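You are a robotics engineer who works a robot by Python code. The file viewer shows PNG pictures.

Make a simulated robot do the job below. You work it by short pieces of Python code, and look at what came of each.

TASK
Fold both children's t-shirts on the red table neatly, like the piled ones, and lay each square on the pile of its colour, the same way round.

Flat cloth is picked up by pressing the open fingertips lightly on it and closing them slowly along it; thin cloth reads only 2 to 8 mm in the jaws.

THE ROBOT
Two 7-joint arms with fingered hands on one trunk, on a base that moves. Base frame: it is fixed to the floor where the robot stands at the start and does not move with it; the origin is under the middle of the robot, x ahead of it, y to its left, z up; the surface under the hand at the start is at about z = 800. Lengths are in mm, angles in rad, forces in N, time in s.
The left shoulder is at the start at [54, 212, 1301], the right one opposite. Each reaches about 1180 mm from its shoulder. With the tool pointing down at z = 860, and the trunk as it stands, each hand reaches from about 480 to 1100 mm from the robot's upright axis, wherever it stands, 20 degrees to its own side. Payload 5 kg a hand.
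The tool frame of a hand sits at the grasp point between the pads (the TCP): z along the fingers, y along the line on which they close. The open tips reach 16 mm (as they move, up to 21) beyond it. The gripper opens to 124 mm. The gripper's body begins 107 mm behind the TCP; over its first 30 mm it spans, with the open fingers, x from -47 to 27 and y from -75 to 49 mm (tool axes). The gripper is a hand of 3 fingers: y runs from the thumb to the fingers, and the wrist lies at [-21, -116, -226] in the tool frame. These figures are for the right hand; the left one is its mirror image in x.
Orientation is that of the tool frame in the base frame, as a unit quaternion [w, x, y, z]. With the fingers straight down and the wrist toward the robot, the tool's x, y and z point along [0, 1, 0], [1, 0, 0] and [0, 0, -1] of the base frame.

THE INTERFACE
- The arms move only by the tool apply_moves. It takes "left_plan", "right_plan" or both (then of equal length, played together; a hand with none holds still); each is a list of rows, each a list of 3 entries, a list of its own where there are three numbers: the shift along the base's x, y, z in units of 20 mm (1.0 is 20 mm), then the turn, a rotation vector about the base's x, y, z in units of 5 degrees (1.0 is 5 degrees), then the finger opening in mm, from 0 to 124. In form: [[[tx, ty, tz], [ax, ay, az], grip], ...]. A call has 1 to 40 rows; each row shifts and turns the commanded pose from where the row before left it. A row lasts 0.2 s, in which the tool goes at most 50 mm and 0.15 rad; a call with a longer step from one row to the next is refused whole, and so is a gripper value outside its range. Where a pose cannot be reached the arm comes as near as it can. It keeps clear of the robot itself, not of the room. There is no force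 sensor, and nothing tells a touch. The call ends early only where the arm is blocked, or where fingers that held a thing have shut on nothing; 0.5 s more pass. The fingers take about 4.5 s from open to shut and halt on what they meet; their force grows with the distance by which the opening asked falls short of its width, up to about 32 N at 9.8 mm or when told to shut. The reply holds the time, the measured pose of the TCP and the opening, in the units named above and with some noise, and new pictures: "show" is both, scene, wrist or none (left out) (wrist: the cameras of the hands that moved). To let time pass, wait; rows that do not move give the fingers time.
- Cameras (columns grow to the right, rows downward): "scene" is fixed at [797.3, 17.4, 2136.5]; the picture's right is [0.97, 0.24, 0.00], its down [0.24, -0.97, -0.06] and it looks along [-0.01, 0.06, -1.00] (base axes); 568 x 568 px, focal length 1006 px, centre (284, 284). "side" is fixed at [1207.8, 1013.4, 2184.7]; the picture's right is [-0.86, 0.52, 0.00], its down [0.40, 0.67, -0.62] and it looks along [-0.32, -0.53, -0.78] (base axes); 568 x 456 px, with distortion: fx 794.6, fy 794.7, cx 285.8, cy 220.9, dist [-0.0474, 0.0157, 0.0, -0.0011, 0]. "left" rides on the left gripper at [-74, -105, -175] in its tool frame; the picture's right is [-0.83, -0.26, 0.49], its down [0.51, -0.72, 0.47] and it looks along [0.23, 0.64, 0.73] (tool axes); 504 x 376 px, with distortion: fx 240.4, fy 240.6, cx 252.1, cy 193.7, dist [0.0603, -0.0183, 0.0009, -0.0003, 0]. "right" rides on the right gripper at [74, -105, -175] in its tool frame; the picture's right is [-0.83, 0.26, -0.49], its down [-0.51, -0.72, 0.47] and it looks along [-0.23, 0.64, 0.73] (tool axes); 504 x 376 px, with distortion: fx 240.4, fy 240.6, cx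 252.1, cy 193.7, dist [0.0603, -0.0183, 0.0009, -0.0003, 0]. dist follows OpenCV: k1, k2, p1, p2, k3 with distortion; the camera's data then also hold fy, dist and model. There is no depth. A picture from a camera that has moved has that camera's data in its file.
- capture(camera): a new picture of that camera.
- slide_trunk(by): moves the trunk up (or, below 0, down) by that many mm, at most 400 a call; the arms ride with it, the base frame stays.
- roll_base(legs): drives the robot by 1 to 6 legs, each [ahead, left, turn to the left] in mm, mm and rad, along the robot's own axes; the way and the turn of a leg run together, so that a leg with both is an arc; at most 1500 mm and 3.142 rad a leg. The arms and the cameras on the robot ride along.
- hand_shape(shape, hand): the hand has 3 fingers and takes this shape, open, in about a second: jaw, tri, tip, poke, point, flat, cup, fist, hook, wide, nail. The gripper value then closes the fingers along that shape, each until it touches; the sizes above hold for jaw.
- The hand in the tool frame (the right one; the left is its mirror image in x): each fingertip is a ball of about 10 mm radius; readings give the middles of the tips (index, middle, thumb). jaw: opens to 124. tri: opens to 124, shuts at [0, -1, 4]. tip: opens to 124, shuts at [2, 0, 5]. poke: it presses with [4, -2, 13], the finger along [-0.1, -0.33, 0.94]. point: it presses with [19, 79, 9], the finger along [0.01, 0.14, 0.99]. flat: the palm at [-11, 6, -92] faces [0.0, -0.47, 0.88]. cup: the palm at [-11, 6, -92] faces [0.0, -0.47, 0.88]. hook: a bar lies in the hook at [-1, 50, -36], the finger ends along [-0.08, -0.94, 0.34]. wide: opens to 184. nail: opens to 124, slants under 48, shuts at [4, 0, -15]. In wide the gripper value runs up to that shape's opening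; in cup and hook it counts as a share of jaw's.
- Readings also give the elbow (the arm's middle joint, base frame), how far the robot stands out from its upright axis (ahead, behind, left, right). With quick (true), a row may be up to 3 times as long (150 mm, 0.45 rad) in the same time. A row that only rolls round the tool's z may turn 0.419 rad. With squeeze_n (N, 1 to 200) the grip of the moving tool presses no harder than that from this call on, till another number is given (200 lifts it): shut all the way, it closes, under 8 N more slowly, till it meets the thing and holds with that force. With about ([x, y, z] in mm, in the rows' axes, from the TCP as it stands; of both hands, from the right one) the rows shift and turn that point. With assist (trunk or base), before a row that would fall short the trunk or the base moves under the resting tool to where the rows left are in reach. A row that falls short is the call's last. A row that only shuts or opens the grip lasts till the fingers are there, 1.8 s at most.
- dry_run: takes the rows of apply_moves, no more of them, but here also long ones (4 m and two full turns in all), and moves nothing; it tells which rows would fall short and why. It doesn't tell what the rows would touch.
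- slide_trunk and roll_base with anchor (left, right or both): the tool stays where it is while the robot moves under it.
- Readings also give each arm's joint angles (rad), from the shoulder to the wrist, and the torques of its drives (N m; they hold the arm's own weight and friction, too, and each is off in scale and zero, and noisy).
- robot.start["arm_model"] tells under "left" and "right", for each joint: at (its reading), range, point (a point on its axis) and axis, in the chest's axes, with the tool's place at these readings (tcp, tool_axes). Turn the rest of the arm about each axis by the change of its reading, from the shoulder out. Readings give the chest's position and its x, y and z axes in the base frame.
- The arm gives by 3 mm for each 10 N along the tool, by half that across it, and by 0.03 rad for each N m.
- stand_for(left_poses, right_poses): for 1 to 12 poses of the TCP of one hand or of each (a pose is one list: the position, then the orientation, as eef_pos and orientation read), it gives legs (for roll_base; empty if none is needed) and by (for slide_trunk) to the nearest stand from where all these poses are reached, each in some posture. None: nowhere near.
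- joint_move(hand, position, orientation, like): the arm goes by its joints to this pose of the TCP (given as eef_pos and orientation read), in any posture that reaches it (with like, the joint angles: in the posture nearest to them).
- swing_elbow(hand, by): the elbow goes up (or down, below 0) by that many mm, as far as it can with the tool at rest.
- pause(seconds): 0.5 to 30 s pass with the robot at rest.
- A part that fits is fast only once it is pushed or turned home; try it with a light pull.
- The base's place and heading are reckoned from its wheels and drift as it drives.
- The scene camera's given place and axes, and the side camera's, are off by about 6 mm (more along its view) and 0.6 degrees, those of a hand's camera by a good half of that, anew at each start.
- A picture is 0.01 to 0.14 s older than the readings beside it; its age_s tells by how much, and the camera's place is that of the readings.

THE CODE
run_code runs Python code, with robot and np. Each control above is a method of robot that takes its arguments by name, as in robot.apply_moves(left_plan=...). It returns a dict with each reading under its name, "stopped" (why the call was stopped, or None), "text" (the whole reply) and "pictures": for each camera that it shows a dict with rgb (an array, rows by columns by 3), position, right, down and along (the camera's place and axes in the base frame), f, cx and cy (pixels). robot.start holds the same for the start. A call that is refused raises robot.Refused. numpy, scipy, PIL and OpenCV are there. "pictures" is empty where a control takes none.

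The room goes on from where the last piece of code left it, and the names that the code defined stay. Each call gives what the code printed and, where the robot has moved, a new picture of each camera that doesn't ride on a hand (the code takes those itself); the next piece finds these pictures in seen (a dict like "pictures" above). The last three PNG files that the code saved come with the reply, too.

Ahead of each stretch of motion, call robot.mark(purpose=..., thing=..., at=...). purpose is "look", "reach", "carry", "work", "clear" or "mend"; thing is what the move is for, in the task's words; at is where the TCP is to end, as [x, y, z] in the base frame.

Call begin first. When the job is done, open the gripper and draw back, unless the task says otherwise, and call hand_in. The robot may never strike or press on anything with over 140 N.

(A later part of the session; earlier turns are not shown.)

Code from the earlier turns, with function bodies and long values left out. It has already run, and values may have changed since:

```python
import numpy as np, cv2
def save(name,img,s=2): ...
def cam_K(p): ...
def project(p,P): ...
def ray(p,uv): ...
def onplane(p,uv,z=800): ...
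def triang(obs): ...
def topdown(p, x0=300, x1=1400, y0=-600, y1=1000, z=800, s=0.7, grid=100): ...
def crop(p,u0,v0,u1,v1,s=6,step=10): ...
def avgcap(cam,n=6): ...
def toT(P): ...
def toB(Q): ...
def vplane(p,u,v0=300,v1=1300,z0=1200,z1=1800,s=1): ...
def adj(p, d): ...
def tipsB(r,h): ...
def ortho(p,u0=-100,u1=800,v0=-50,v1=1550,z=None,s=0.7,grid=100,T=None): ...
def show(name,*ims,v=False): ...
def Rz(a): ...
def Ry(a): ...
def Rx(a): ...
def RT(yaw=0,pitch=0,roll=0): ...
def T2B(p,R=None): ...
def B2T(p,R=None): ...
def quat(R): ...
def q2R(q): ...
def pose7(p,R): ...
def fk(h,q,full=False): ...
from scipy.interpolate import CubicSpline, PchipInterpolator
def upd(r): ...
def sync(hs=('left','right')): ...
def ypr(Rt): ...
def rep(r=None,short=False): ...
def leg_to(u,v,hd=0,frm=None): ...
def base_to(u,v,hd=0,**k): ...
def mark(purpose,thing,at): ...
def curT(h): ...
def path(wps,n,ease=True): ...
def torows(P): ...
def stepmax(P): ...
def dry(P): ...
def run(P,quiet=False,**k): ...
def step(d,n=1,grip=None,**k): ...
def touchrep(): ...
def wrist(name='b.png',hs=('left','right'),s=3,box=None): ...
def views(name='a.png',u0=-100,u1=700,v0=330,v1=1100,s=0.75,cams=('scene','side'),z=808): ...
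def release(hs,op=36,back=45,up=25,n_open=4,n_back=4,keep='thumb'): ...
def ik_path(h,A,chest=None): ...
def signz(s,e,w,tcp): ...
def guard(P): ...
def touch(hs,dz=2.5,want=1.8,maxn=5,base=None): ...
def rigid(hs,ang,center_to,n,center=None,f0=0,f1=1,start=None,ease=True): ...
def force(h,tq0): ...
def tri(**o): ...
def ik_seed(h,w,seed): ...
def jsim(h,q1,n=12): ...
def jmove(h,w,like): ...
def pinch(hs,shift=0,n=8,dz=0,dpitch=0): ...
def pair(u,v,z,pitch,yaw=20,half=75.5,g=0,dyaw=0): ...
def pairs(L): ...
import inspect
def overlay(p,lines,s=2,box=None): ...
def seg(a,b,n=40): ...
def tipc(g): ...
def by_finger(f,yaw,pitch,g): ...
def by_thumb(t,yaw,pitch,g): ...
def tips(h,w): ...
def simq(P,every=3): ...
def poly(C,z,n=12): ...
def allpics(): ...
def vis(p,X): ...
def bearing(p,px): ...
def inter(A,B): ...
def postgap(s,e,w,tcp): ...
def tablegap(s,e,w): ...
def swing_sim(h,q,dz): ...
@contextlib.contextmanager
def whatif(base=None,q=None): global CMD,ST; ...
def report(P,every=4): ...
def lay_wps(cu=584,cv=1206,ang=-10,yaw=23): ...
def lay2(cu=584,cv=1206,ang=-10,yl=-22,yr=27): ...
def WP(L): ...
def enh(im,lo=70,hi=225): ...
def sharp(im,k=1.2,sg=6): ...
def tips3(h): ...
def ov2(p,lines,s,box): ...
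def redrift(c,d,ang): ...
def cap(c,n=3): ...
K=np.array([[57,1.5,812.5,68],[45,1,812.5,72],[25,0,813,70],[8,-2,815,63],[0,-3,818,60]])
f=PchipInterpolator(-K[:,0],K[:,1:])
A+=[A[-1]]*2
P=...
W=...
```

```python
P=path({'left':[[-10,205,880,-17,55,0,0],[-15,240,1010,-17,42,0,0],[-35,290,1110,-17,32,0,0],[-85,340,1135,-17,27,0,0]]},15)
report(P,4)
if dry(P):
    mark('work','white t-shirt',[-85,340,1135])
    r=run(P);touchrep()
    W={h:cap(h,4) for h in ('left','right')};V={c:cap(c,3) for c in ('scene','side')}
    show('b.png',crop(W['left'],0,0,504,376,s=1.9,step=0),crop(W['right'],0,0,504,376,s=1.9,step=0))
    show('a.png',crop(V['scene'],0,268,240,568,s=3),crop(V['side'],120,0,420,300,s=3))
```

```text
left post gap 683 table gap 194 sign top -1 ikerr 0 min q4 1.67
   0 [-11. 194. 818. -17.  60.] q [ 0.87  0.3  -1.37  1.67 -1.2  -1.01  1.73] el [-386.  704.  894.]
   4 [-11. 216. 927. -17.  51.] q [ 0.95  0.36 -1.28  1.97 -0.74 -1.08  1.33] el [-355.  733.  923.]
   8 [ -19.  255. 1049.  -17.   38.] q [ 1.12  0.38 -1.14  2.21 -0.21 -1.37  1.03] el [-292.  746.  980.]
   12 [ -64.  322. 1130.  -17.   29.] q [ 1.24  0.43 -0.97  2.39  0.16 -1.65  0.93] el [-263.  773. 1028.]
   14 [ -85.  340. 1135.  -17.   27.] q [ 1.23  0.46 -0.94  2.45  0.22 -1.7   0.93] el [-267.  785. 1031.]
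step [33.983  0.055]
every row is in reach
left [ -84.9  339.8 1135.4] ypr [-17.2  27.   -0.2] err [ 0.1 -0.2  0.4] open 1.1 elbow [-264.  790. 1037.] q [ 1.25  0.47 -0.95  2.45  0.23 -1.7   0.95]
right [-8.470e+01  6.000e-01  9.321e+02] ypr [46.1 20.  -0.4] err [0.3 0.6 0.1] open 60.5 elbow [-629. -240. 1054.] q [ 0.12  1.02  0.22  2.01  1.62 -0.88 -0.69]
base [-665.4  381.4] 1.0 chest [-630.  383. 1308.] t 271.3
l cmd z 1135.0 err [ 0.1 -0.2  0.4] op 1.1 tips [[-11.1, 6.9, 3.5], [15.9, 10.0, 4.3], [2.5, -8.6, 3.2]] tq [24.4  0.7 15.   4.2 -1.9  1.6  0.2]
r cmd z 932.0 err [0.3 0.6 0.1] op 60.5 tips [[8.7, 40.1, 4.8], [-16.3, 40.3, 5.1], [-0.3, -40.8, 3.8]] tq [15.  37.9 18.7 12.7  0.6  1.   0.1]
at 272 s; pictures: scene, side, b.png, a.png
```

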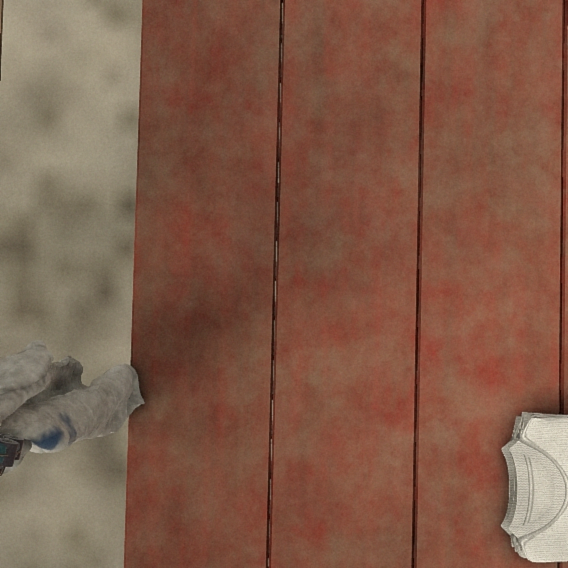

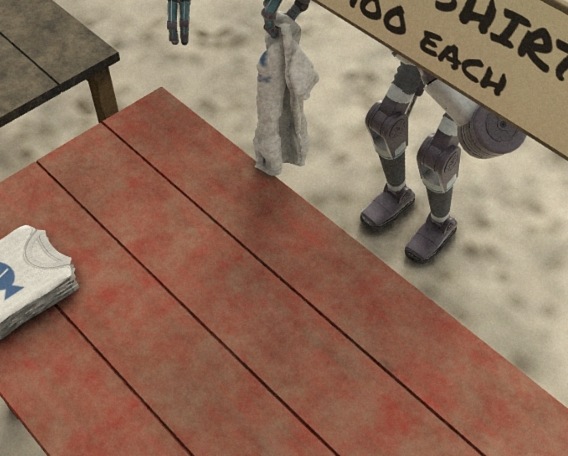

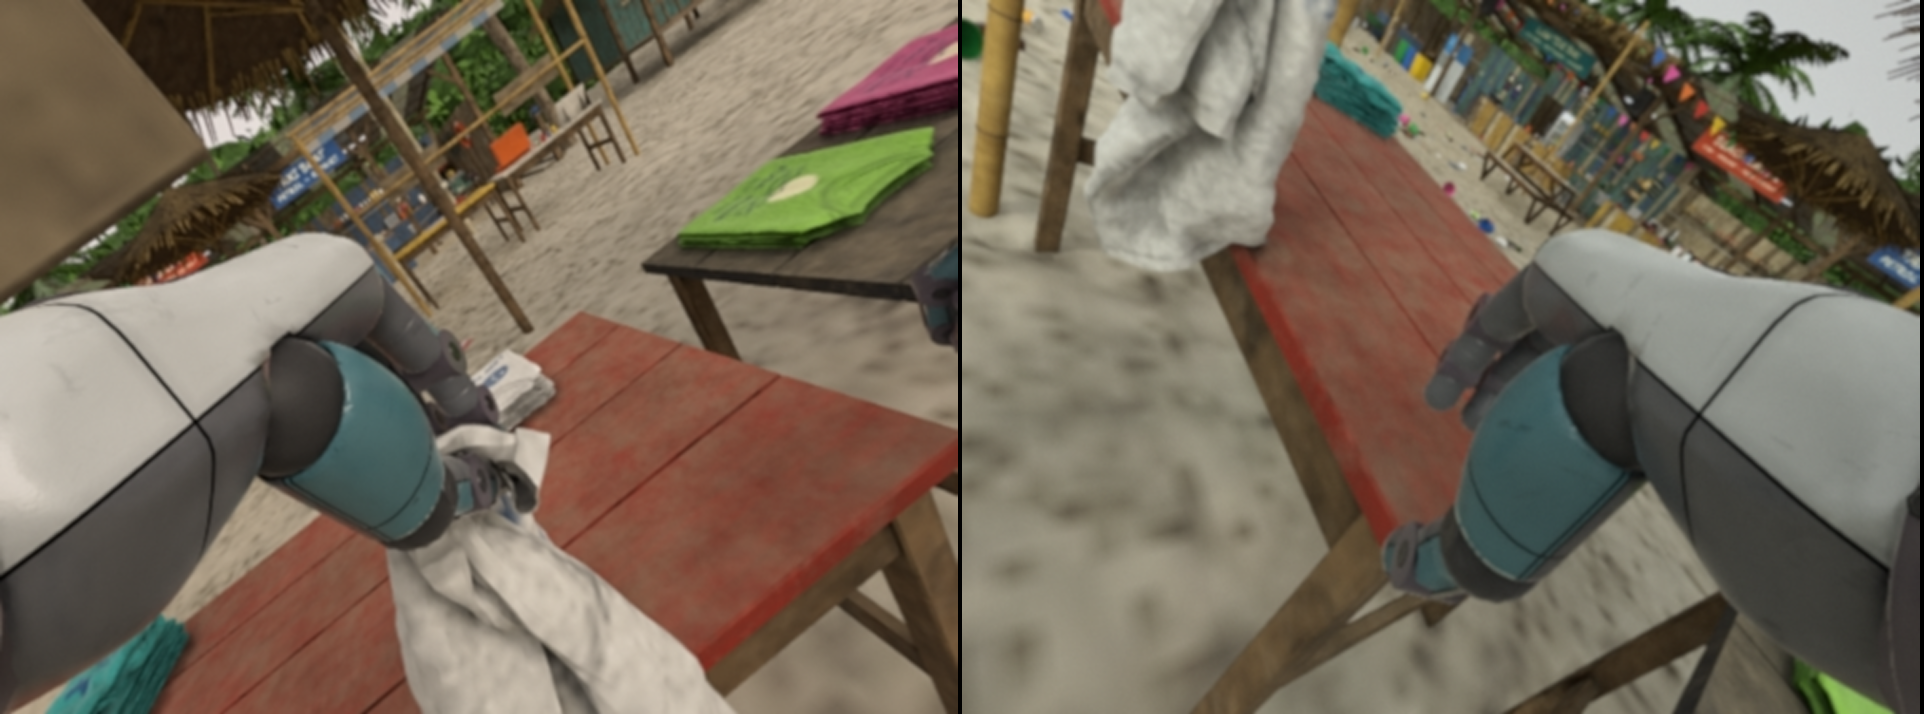

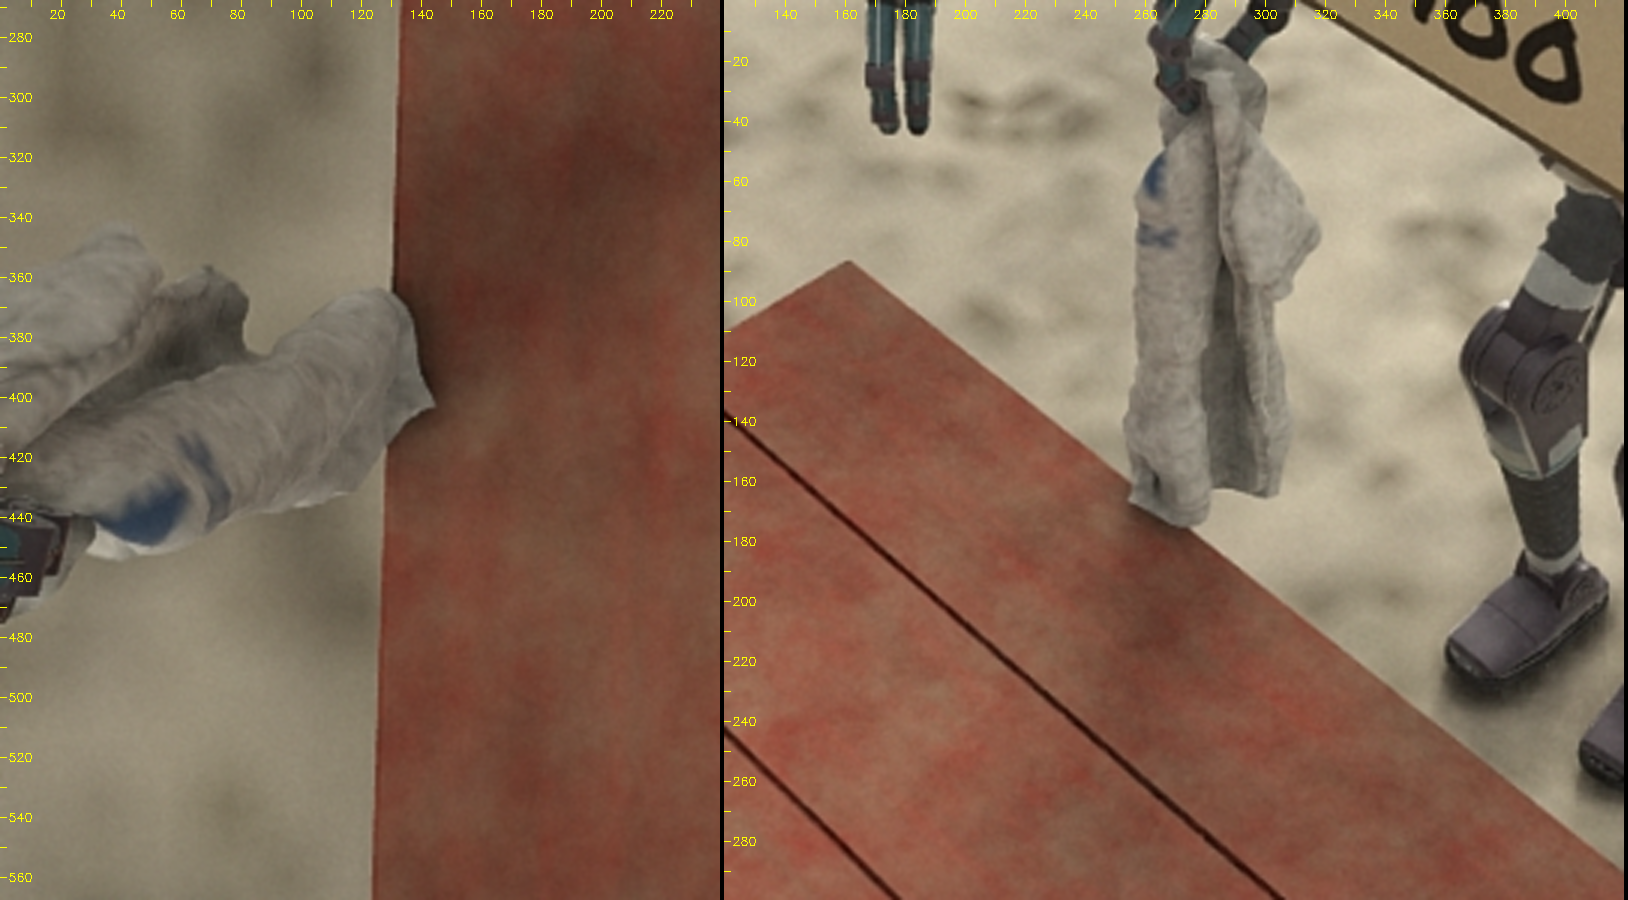

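```python
d=ray(W['left'],(108,82))[0];o=B2T(W['left']['position']);e=B2T(W['left']['position']+d*100)-o
print('sign corner',[np.round(o+e*((u-o[0])/e[0])).tolist() for u in (-55,-30)])
mark('work','white t-shirt',[-150,440,1135])
r=base_to(-730,490,0)
cl=curT('left')
P=path({'right':[[cl[0]-10,cl[1]-260,950,35,25,20,56],[cl[0]-10,cl[1]-190,965,25,20,40,54]]},9)
report(P,4)
if dry(P):
    mark('reach','white t-shirt',P['right'][-1][:3])
    r=run(P)
    W={h:cap(h,6) for h in ('left','right')};V={c:cap(c,4) for c in ('scene','side')}
    show('b.png',crop(W['left'],0,0,504,376,s=1.9,step=0),crop(W['right'],0,0,504,376,s=1.9,step=0))
    show('a.png',crop(V['scene'],0,168,240,468,s=3),crop(V['side'],150,0,450,300,s=3))
```

```text
sign corner [[-55.0, 346.0, 1295.0], [-30.0, 349.0, 1301.0]]
left [-149.6  438.  1134.8] ypr [-18.1  27.   -0.2] err [0. 0. 0.] open 1.1 elbow [-320.  890. 1037.] q [ 1.25  0.47 -0.95  2.45  0.23 -1.7   0.95]
right [-155.1   98.6  933.1] ypr [45.  20.  -0.2] err [0. 0. 0.] open 60.5 elbow [-703. -132. 1053.] q [ 0.12  1.01  0.22  2.01  1.62 -0.88 -0.69]
base [-729.8  491.5] -0.0 chest [-694.  491. 1308.] t 273.9
right post gap 1223 table gap 308 sign top -1 ikerr 0 min q4 2.01
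   0 [-156.  104.  934.   44.   21.] q [ 0.12  1.01  0.21  2.01  1.63 -0.88 -0.68] el [-703. -130. 1051.]
   4 [-160.  189.  952.   34.   25.] q [ 0.22  0.94  0.1   2.02  1.74 -0.87 -0.45] el [-683. -109. 1018.]
   8 [-160.  248.  965.   25.   20.] q [ 0.31  0.91 -0.02  2.02  1.77 -0.87 -0.18] el [-657.  -98. 1005.]
   8 [-160.  248.  965.   25.   20.] q [ 0.31  0.91 -0.02  2.02  1.77 -0.87 -0.18] el [-657.  -98. 1005.]
step [23.984  0.099]
every row is in reach
left [-149.1  437.2 1134.4] ypr [-18.1  27.   -0. ] err [ 0.4 -0.8 -0.4] open 1.1 elbow [-320.  890. 1037.] q [ 1.25  0.47 -0.95  2.45  0.23 -1.7   0.95]
right [-159.2  247.   964.6] ypr [24.9 19.9 39.9] err [ 0.4 -1.  -0.4] open 54.9 elbow [-656.  -98. 1003.] q [ 0.31  0.91 -0.02  2.03  1.76 -0.87 -0.18]
base [-729.8  491.6] -0.0 chest [-693.  490. 1307.] t 276.3
at 276 s; pictures: scene, side, b.png, a.png
```

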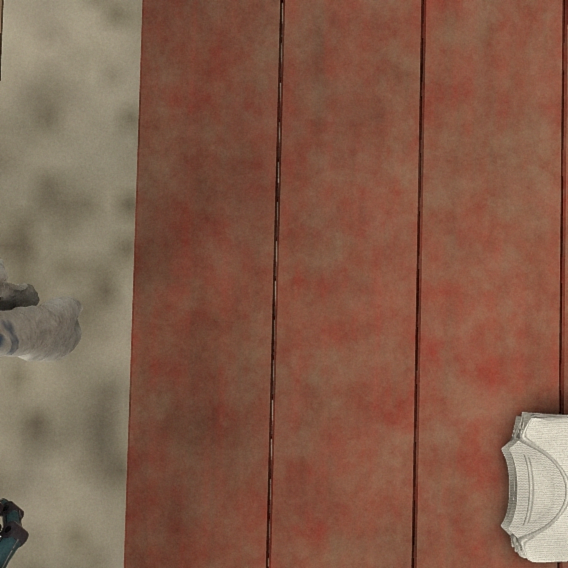

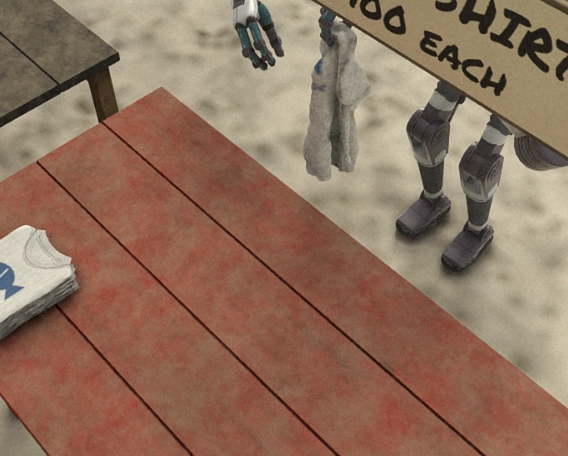

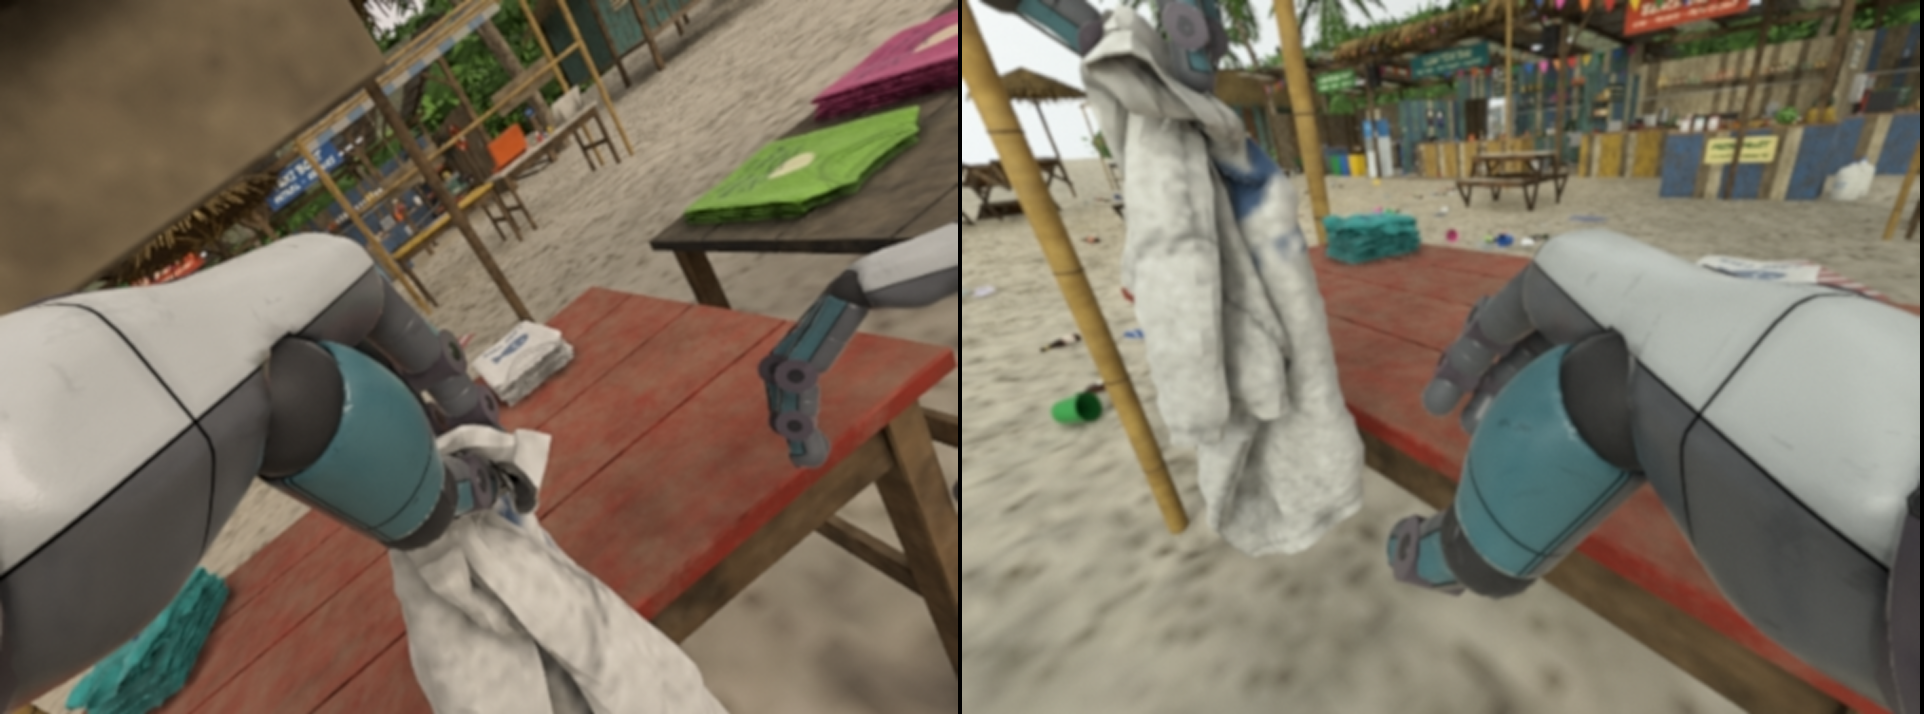

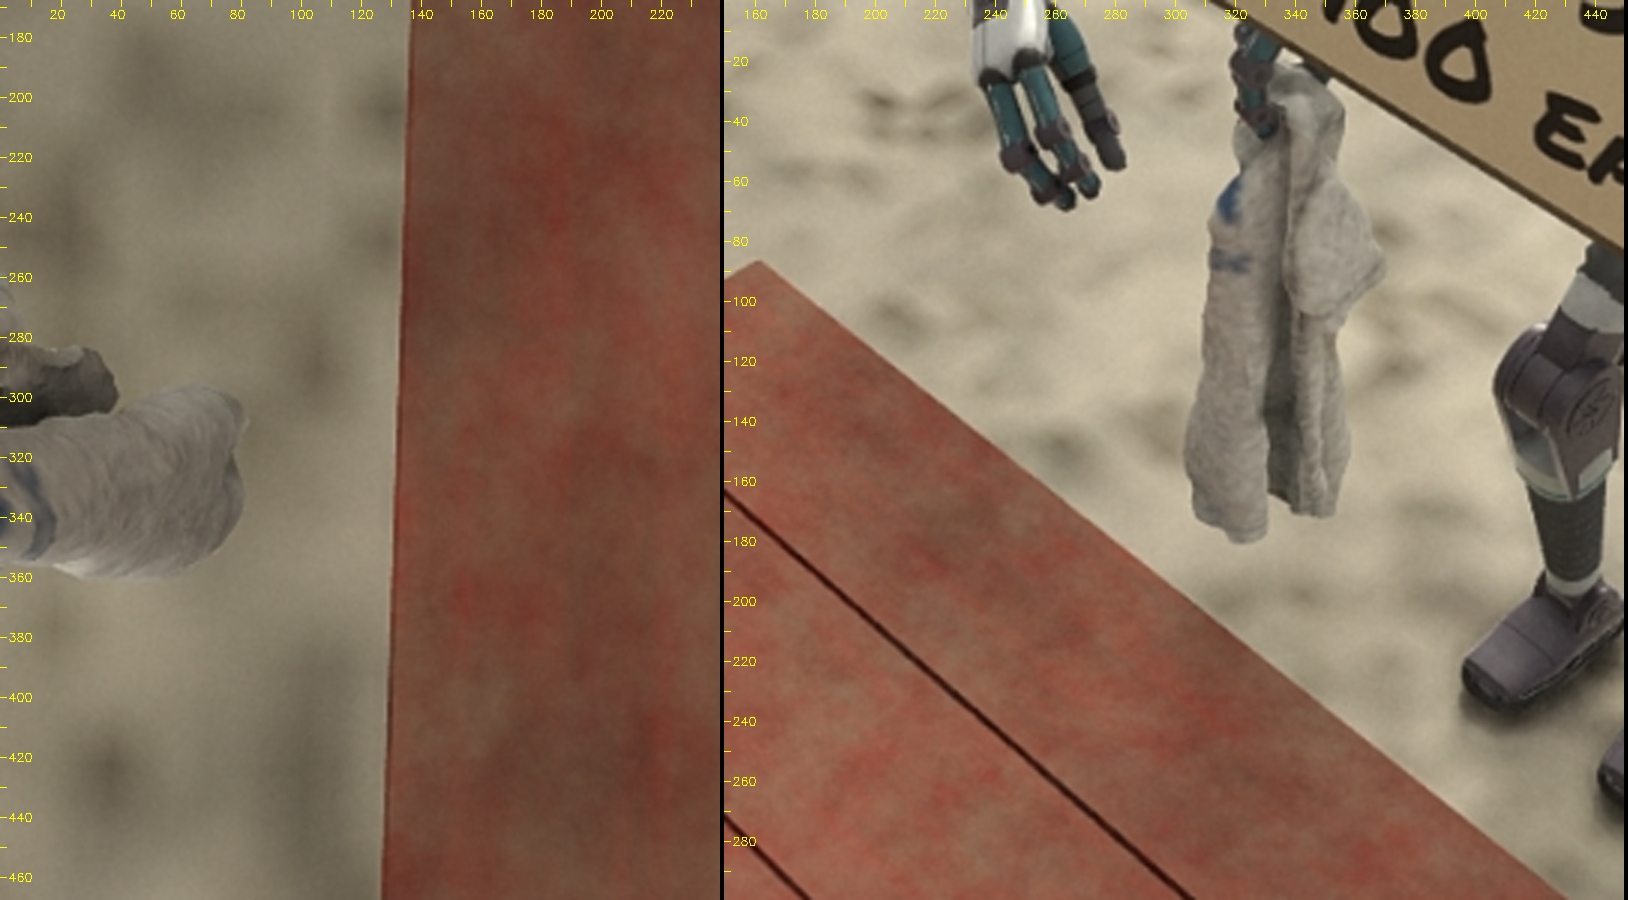

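```python
def signz(s,e,w,tcp):
    z=-1
    for a,b,rad in ((s,e,60),(e,w,80),(w,tcp,55)):
        for f in np.linspace(0,1,25):
            x=a+(b-a)*f; d=max(0,abs(x[0]+45)-15)
            if d<rad and 290<x[1]<1220: z=max(z,x[2]+np.sqrt(rad*rad-d*d))
    return z
W={h:cap(h,16) for h in ('left','right')}
show('b.png',sharp(enh(crop(W['right'],40,0,230,300,s=4),60,215),1.0,8),sharp(enh(crop(W['right'],50,0,180,130,s=9.23),50,200),1.0,12))
show('a.png',sharp(enh(crop(W['left'],190,200,390,376,s=6),40,220),1.0,10))
```

```text
at 276 s; pictures: b.png, a.png
```

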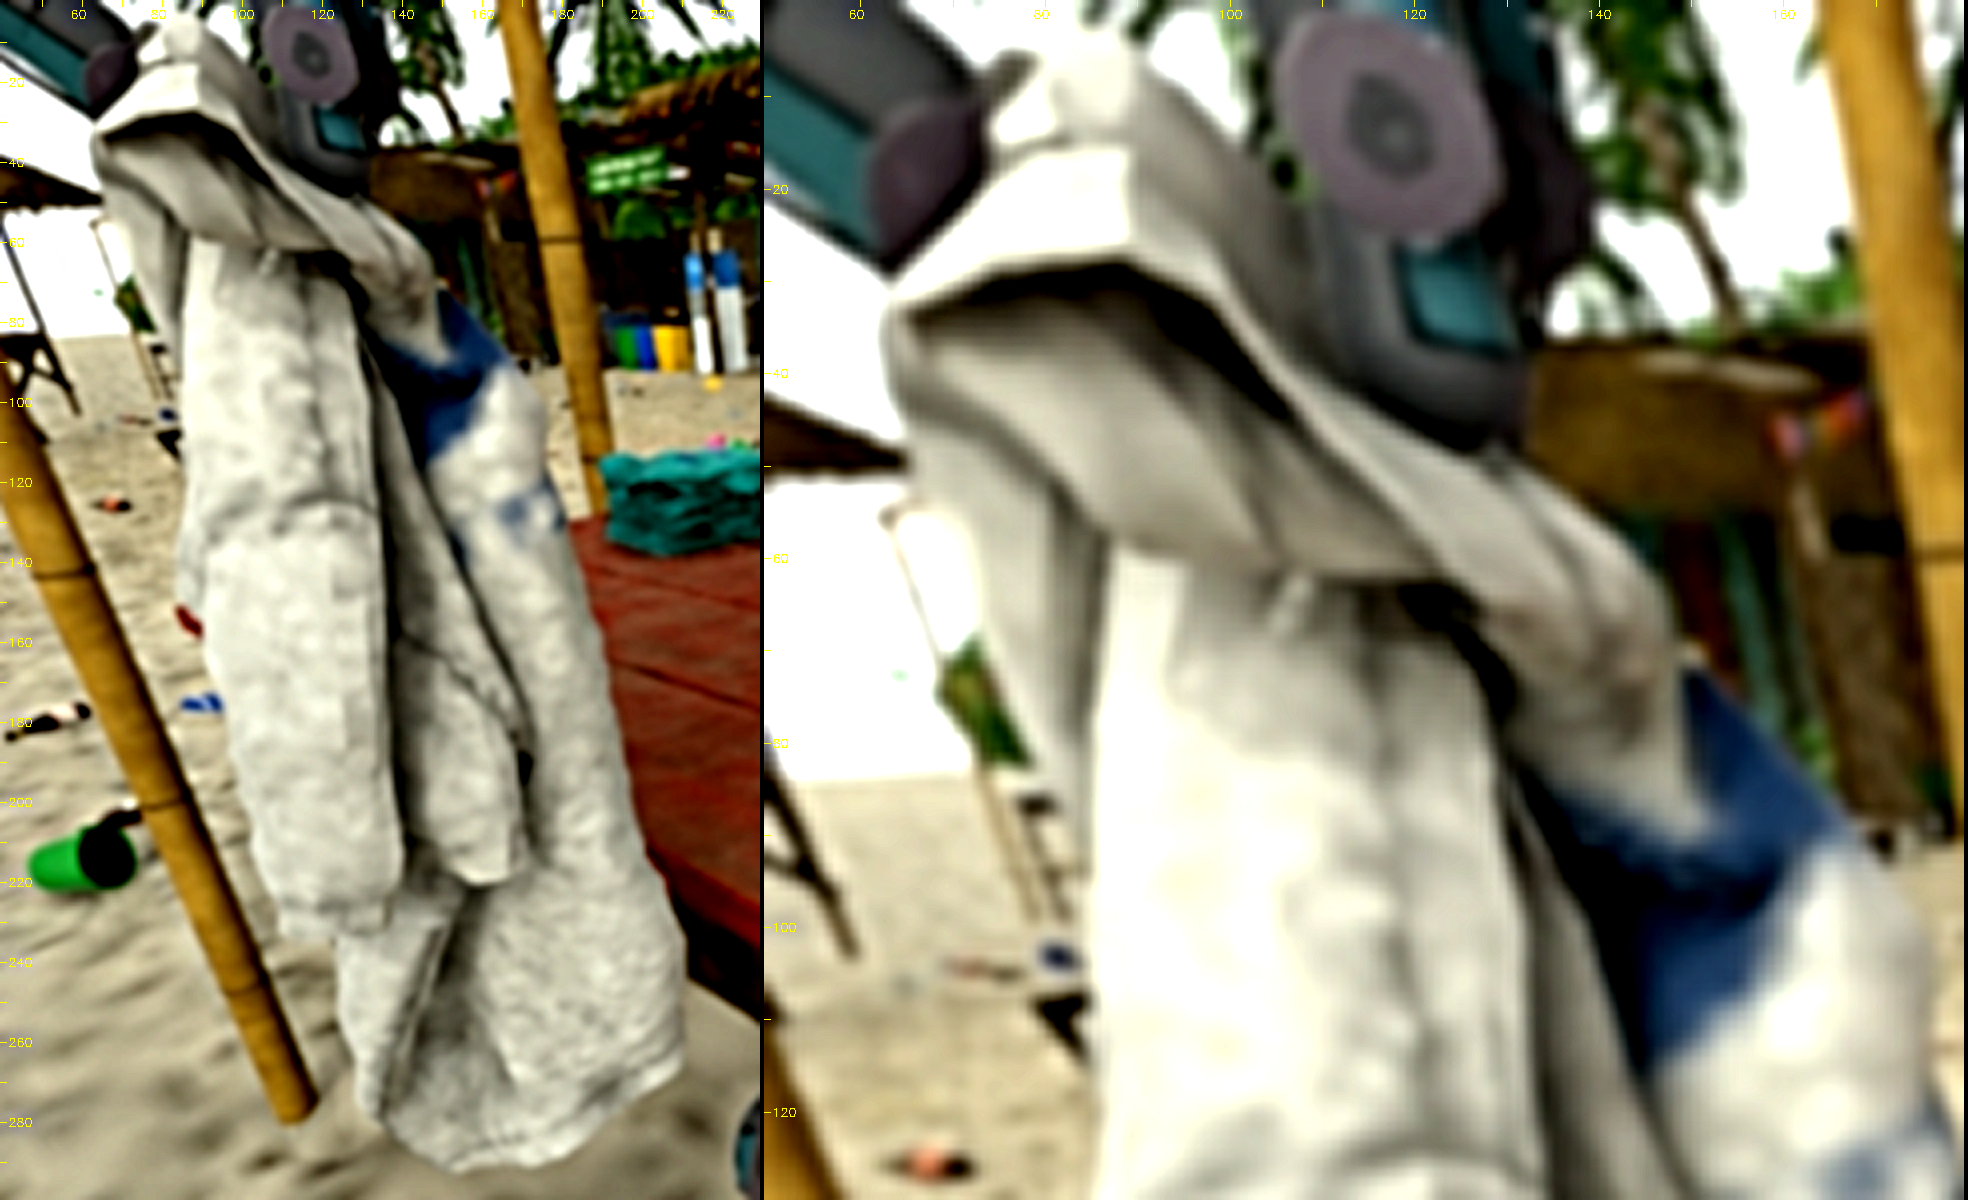

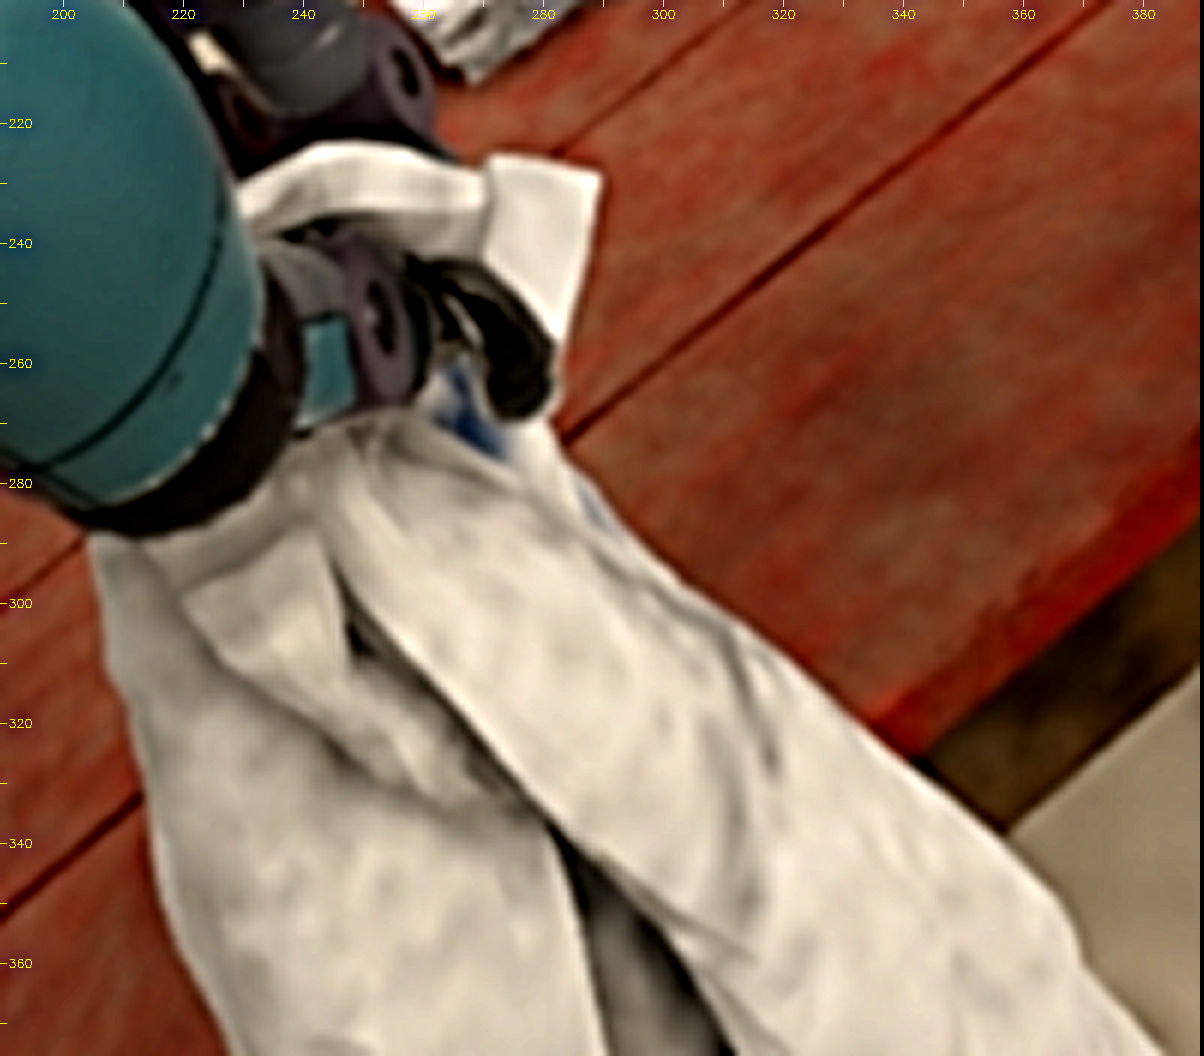

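```python
for l_,r_ in (((312,355),(92,137)),((312,330),(112,130)),((318,325),(130,126)),((289,229),(88,26)),((222,299),(70,50))):
    print(l_,r_,tri(left=l_,right=r_))
# silhouettes at given heights
def atz(p,px,z): return np.round(B2T(onplane(p,px,z))[0])
for px in ((247,300),(283,338),(310,375),(310,305),(365,348)):
    print('L',px,[atz(W['left'],px,z)[:2].tolist() for z in (1060,1020,980,940)])
for px in ((87,100),(88,140),(95,180),(107,232),(135,130),(137,225),(175,130)):
    d=ray(W['right'],px)[0];o=B2T(W['right']['position']);e=B2T(W['right']['position']+d*100)-o
    print('R',px,[np.round(o+e*((v-o[1])/e[1])).tolist() for v in (400,430,460)])
print(np.round(B2T(W['left']['position'])),np.round(B2T(W['right']['position'])))
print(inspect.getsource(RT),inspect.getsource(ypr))
```

```text
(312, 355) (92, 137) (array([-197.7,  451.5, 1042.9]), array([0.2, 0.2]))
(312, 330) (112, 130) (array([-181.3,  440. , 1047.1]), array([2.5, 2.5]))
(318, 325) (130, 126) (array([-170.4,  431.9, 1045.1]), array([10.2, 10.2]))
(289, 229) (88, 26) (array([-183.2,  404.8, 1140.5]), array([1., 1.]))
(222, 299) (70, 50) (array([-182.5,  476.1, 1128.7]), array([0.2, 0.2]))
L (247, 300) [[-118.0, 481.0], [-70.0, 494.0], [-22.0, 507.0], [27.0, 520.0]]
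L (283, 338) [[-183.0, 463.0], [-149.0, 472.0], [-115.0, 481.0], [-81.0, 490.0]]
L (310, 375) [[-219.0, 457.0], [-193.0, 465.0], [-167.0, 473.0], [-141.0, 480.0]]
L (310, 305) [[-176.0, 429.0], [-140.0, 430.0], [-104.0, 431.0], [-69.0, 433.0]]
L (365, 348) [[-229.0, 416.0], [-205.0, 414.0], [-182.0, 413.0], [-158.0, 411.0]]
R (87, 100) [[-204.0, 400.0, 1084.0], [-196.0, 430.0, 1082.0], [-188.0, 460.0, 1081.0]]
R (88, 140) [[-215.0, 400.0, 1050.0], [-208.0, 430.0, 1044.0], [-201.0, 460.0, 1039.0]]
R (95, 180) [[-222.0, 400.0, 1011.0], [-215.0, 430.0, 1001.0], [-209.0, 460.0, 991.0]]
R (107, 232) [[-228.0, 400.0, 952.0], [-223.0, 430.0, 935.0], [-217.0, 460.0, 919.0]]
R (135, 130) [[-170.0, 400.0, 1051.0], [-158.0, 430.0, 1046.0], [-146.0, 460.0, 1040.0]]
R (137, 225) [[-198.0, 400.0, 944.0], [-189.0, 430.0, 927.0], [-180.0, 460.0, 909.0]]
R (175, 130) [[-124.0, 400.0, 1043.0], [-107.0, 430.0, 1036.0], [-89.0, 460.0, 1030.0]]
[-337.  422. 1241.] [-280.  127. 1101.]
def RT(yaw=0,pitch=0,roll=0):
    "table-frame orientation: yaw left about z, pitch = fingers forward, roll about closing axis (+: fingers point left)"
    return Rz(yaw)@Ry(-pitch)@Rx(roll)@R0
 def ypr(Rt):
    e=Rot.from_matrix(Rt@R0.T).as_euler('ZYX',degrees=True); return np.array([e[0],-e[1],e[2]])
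at 276 s; pictures: none, as the robot has not moved
```

```python
for yaw,roll in ((-95,85),(-80,80),(-95,70)):
    wp={'right':[[-250,290,985,-5,14,55,52],[-305,380,1020,-50,6,75,50],[-290,455,1038,yaw,0,roll,50],[-180,450,1040,yaw,0,roll,50]]}
    P=path(wp,26)
    report(P,5);dry(P)
```

```text
right post gap 911 table gap 312 sign top -1 ikerr 114 min q4 2.04
   0 [-164.  249.  966.   24.   20.] q [ 0.29  0.91 -0.01  2.04  1.75 -0.85 -0.16] el [-662.  -99. 1003.]
   5 [-244.  285.  983.   -2.   15.] q [-0.12  0.84  0.18  2.38  1.27 -0.56  0.51] el [-792.  -82. 1006.]
   10 [-292.  340. 1006.  -30.    9.] q [-0.28  0.21  0.14  2.51  0.61 -0.65  0.89] el [-930.  175.  907.]
   15 [-304.  400. 1025.  -62.    4.] q [-0.57 -0.4  -0.26  2.51 -0.01 -0.26  0.89] el [-1007.   475.  1014.]
   20 [-293.  454. 1037.  -94.    0.] q [-0.35 -0.4  -0.69  2.31  1.1   0.93 -0.4 ] el [-938.  487.  957.]
   25 [-180.  450. 1040.  -95.    0.] q [ 0.01 -0.4  -0.57  2.18  1.36  1.03 -0.6 ] el [-798.  483.  884.]
   25 [-180.  450. 1040.  -95.    0.] q [ 0.01 -0.4  -0.57  2.18  1.36  1.03 -0.6 ] el [-798.  483.  884.]
step [40.999  0.146]
right hand would fall short: row 9, 10, 11, 12, 13, 14, 15, 16, 17, 18, 19, 20, 21 (row 9: joint 4 at its end (1 is at the shoulder); short by 10.0 mm and 0.052 rad; another posture of the arm reaches the last pose; with assist the robot looks for a place from which the rows are in reach)
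right post gap 1023 table gap 311 sign top -1 ikerr 142 min q4 2.04
   0 [-163.  249.  966.   24.   20.] q [ 0.3   0.91 -0.01  2.04  1.75 -0.86 -0.16] el [-662.  -99. 1003.]
   5 [-237.  280.  981.    1.   15.] q [-0.09  0.87  0.17  2.35  1.35 -0.56  0.43] el [-779.  -91. 1012.]
   10 [-284.  326. 1000.  -25.   11.] q [-0.24  0.35  0.19  2.51  0.74 -0.65  0.85] el [-904.  109.  914.]
   15 [-305.  382. 1020.  -51.    6.] q [-0.47 -0.29 -0.11  2.51  0.26 -0.46  0.8 ] el [-989.  421.  967.]
   20 [-291.  455. 1038.  -80.    0.] q [-0.87 -0.4  -0.58  2.5  -0.03  0.12  0.68] el [-1074.   484.  1131.]
   25 [-180.  450. 1040.  -80.    0.] q [-0.42 -0.4  -0.31  2.38 -0.3  -0.08  0.86] el [-961.  476.  970.]
   25 [-180.  450. 1040.  -80.    0.] q [-0.42 -0.4  -0.31  2.38 -0.3  -0.08  0.86] el [-961.  476.  970.]
step [37.287  0.131]
right hand would fall short: row 10, 11, 12, 13, 14, 15, 16, 17, 18, 19, 20, 21 (row 10: joint 4 at its end (1 is at the shoulder); short by 10.0 mm and 0.07 rad; another posture of the arm reaches the last pose; with assist the robot looks for a place from which the rows are in reach)
right post gap 909 table gap 312 sign top -1 ikerr 214 min q4 2.04
   0 [-164.  249.  966.   24.   20.] q [ 0.29  0.91 -0.01  2.04  1.75 -0.85 -0.16] el [-662.  -99. 1003.]
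   5 [-243.  285.  983.   -2.   15.] q [-0.12  0.84  0.18  2.38  1.27 -0.56  0.51] el [-792.  -83. 1006.]
   10 [-291.  339. 1006.  -30.    9.] q [-0.28  0.22  0.15  2.51  0.66 -0.61  0.87] el [-930.  169.  909.]
   15 [-304.  400. 1025.  -61.    4.] q [-0.58 -0.4  -0.28  2.51 -0.09 -0.33  0.92] el [-1009.   475.  1017.]
   20 [-293.  454. 1037.  -94.    0.] q [-0.8  -0.4  -0.78  2.43  0.98  0.55 -0.53] el [-1060.   490.  1107.]
   25 [-180.  450. 1040.  -95.    0.] q [ 0.11 -0.4  -0.62  2.24  1.57  1.27 -0.98] el [-759.  484.  875.]
   25 [-180.  450. 1040.  -95.    0.] q [ 0.11 -0.4  -0.62  2.24  1.57  1.27 -0.98] el [-759.  484.  875.]
step [40.814  0.147]
right hand would fall short: row 9, 10, 11, 12, 13, 14, 15, 16, 17, 18, 19, 20, 21 (row 9: joint 4 at its end (1 is at the shoulder); short by 8.0 mm and 0.052 rad; the last pose is in reach with the trunk moved by 50.0 mm; with assist the robot looks for a place from which the rows are in reach)
at 276 s; pictures: scene, side
```

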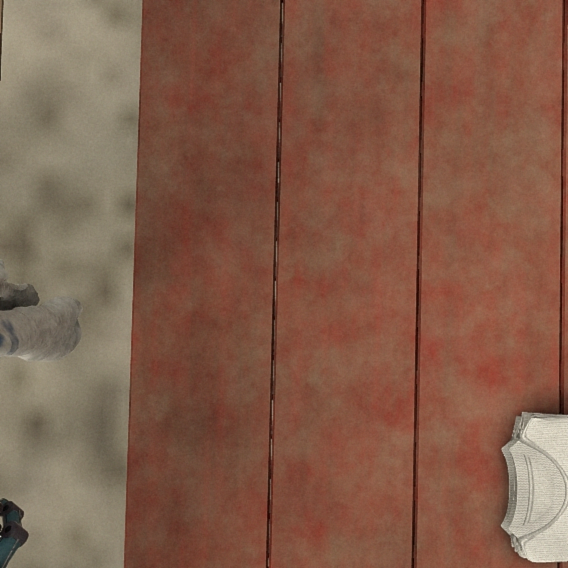

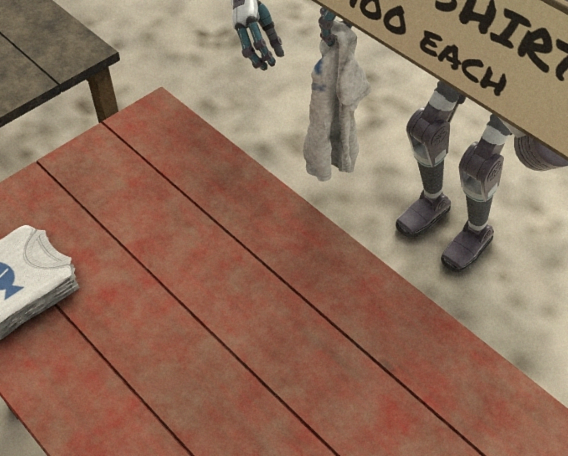

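```python
cl=curT('left')
rel=Rz(-cl[3])@(np.array([-180,451,1042.])-cl[:3])
def plan_r(lp,dy=-77,back=85,roll=85):
    g=np.array(lp[:3])+Rz(lp[3])@rel;yaw=lp[3]+dy;R=RT(yaw,0,roll)
    pre=g-R[:,2]*back
    return [*pre,yaw,0,roll,50],[*g,yaw,0,roll,50]
for lp in ([-115,380,1020,10,27,0,0],[-115,340,1000,20,22,0,0],[-115,400,980,25,20,0,0],[-115,330,1000,5,27,0,0]):
    pre,g=plan_r(lp)
    mid=[-255,200,(pre[2]+965)/2,(pre[3]+25)/2,10,62,52]
    P=path({'left':[list((cl+np.array(lp))/2),lp,lp],'right':[mid,pre,g]},20)
    print('====',lp,np.round(pre));report(P,19);dry(P)
```

```text
==== [-115, 380, 1020, 10, 27, 0, 0] [-226.  344.  935.  -67.    0.   85.   50.]
left post gap 599 table gap 283 sign top -1 ikerr 0 min q4 2.14
   0 [-149.  437. 1133.  -18.   27.] q [ 1.25  0.47 -0.95  2.45  0.22 -1.7   0.96] el [-320.  889. 1036.]
   19 [-115.  380. 1020.   10.   27.] q [ 1.18  0.21 -1.21  2.14 -0.29 -1.98  1.21] el [-322.  767.  981.]
   19 [-115.  380. 1020.   10.   27.] q [ 1.18  0.21 -1.21  2.14 -0.29 -1.98  1.21] el [-322.  767.  981.]
right post gap 1093 table gap 311 sign top -1 ikerr 15 min q4 2.04
   0 [-164.  244.  965.   24.   20.] q [ 0.29  0.91  0.    2.04  1.76 -0.86 -0.17] el [-664.  -99. 1004.]
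   19 [-148.  377.  927.  -67.    0.] q [-0.09 -0.4  -0.    2.21 -0.19 -0.19  1.26] el [-839.  466.  890.]
   19 [-148.  377.  927.  -67.    0.] q [-0.09 -0.4  -0.    2.21 -0.19 -0.19  1.26] el [-839.  466.  890.]
step [37.189  0.152]
every row is in reach
==== [-115, 340, 1000, 20, 22, 0, 0] [-218.  285.  915.  -57.    0.   85.   50.]
left post gap 600 table gap 279 sign top -1 ikerr 11 min q4 1.98
   0 [-149.  437. 1133.  -18.   27.] q [ 1.25  0.46 -0.96  2.45  0.22 -1.7   0.96] el [-320.  888. 1035.]
   19 [-115.  340. 1000.   20.   22.] q [ 0.96 -0.05 -1.03  1.98 -0.59 -2.01  1.03] el [-394.  648.  914.]
   19 [-115.  340. 1000.   20.   22.] q [ 0.96 -0.05 -1.03  1.98 -0.59 -2.01  1.03] el [-394.  648.  914.]
right post gap 1139 table gap 311 sign top -1 ikerr 0 min q4 2.04
   0 [-164.  245.  964.   24.   20.] q [ 0.29  0.91  0.    2.04  1.76 -0.86 -0.17] el [-664.  -99. 1004.]
   19 [-147.  331.  907.  -57.    0.] q [-0.04 -0.34  0.14  2.2   0.57 -0.33  0.71] el [-823.  432.  870.]
   19 [-147.  331.  907.  -57.    0.] q [-0.04 -0.34  0.14  2.2   0.57 -0.33  0.71] el [-823.  432.  870.]
step [35.169  0.141]
every row is in reach
==== [-115, 400, 980, 25, 20, 0, 0] [-213.  337.  895.  -52.    0.   85.   50.]
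left post gap 600 table gap 287 sign top -1 ikerr 13 min q4 2.04
   0 [-149.  438. 1133.  -18.   27.] q [ 1.25  0.46 -0.96  2.45  0.22 -1.7   0.96] el [-320.  888. 1035.]
   19 [-115.  400.  980.   25.   20.] q [ 0.87  0.01 -0.94  2.04 -0.63 -2.01  1.  ] el [-424.  674.  892.]
   19 [-115.  400.  980.   25.   20.] q [ 0.87  0.01 -0.94  2.04 -0.63 -2.01  1.  ] el [-424.  674.  892.]
right post gap 1082 table gap 311 sign top -1 ikerr 0 min q4 2.04
   0 [-164.  244.  964.   24.   20.] q [ 0.29  0.91  0.    2.04  1.76 -0.86 -0.17] el [-664.  -99. 1004.]
   19 [-146.  389.  887.  -52.    0.] q [-0.06 -0.31  0.04  2.15  0.62 -0.29  0.64] el [-831.  422.  870.]
   19 [-146.  389.  887.  -52.    0.] q [-0.06 -0.31  0.04  2.15  0.62 -0.29  0.64] el [-831.  422.  870.]
step [33.65   0.135]
every row is in reach
==== [-115, 330, 1000, 5, 27, 0, 0] [-229.  304.  915.  -72.    0.   85.   50.]
left post gap 600 table gap 282 sign top -1 ikerr 0 min q4 2.07
   0 [-149.  437. 1133.  -18.   27.] q [ 1.25  0.46 -0.96  2.45  0.22 -1.7   0.95] el [-320.  888. 1035.]
   19 [-115.  330. 1000.    5.   27.] q [ 1.16  0.15 -1.25  2.07 -0.3  -1.89  1.21] el [-325.  740.  973.]
   19 [-115.  330. 1000.    5.   27.] q [ 1.16  0.15 -1.25  2.07 -0.3  -1.89  1.21] el [-325.  740.  973.]
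right post gap 1140 table gap 311 sign top -1 ikerr 19 min q4 2.04
   0 [-164.  245.  964.   24.   20.] q [ 0.29  0.91  0.    2.04  1.76 -0.86 -0.17] el [-664.  -99. 1004.]
   19 [-148.  330.  907.  -72.    0.] q [-0.07 -0.4   0.1   2.18 -0.12 -0.14  1.21] el [-828.  462.  884.]
   19 [-148.  330.  907.  -72.    0.] q [-0.07 -0.4   0.1   2.18 -0.12 -0.14  1.21] el [-828.  462.  884.]
step [37.851  0.158]
every row is in reach
at 276 s; pictures: scene, side
```

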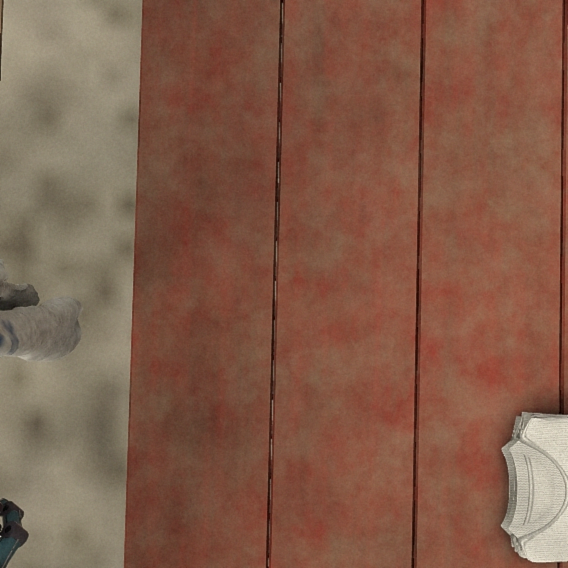

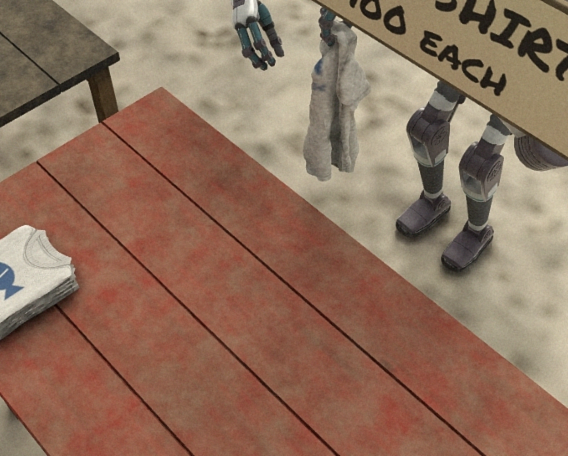

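```python
lp=[-115,275,1010,3,27,0,0]
pre,g=plan_r(lp,back=100)
P=path({'left':[[-135,390,1085,-10,27,0,0],[-120,305,1025,0,27,0,0],lp],'right':[[-225,170,950,-8,13,55,52],[-255,200,930,-45,5,73,50],pre]},18)
report(P,6)
if dry(P):
    mark('reach','white t-shirt',pre[:3])
    r=run(P)
    r=robot.pause(seconds=1.0);upd(r)
    W={h:cap(h,8) for h in ('left','right')};V={c:cap(c,4) for c in ('scene','side')}
    show('b.png',crop(W['left'],0,0,504,376,s=1.9,step=0),crop(W['right'],0,0,504,376,s=1.9,step=0))
    show('a.png',sharp(enh(crop(W['left'],190,200,390,376,s=5),40,220),1.0,10),sharp(enh(crop(W['right'],90,130,290,376,s=3.58),40,220),1.0,8))
```

```text
left post gap 600 table gap 277 sign top -1 ikerr 0 min q4 1.99
   0 [-149.  437. 1133.  -18.   27.] q [ 1.25  0.47 -0.96  2.45  0.22 -1.7   0.95] el [-320.  889. 1035.]
   6 [-133.  383. 1079.   -9.   27.] q [ 1.22  0.32 -1.11  2.31 -0.04 -1.79  1.05] el [-314.  819. 1006.]
   12 [-1.190e+02  2.990e+02  1.022e+03  1.000e+00  2.700e+01] q [ 1.2   0.11 -1.25  2.06 -0.25 -1.87  1.17] el [-313.  720.  985.]
   17 [-115.  275. 1010.    3.   27.] q [ 1.19  0.05 -1.27  1.99 -0.29 -1.88  1.2 ] el [-314.  692.  983.]
right post gap 1223 table gap 311 sign top -1 ikerr 4 min q4 2.03
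   0 [-163.  243.  964.   24.   20.] q [ 0.29  0.91  0.    2.03  1.76 -0.86 -0.17] el [-664.  -99. 1004.]
   6 [-229.  170.  948.  -12.   12.] q [-0.26  0.8   0.37  2.22  1.57 -0.51  0.27] el [-839.  -73. 1017.]
   12 [-255.  206.  929.  -50.    4.] q [-0.27  0.06  0.33  2.39  0.77 -0.44  0.83] el [-931.  241.  896.]
   17 [-244.  249.  926.  -74.   -0.] q [-0.24 -0.4   0.2   2.36  0.36 -0.17  0.91] el [-901.  459.  918.]
step [25.094  0.123]
every row is in reach
left [-115.1  274.4 1009.7] ypr [ 2.8 26.9  0.2] err [-0.1 -0.6 -0.3] open 1.0 elbow [-314.  692.  983.] q [ 1.2   0.05 -1.27  1.99 -0.29 -1.88  1.2 ]
right [-243.4  248.3  925.5] ypr [-73.9   0.1  85. ] err [ 0.4 -0.3 -0.4] open 49.9 elbow [-936.  283.  897.] q [-0.28 -0.01 -0.05  2.36 -1.13 -0.44  2.6 ]
base [-729.8  491.6] -0.0 chest [-693.  490. 1307.] t 284.3
at 285 s; pictures: scene, side, b.png, a.png
```

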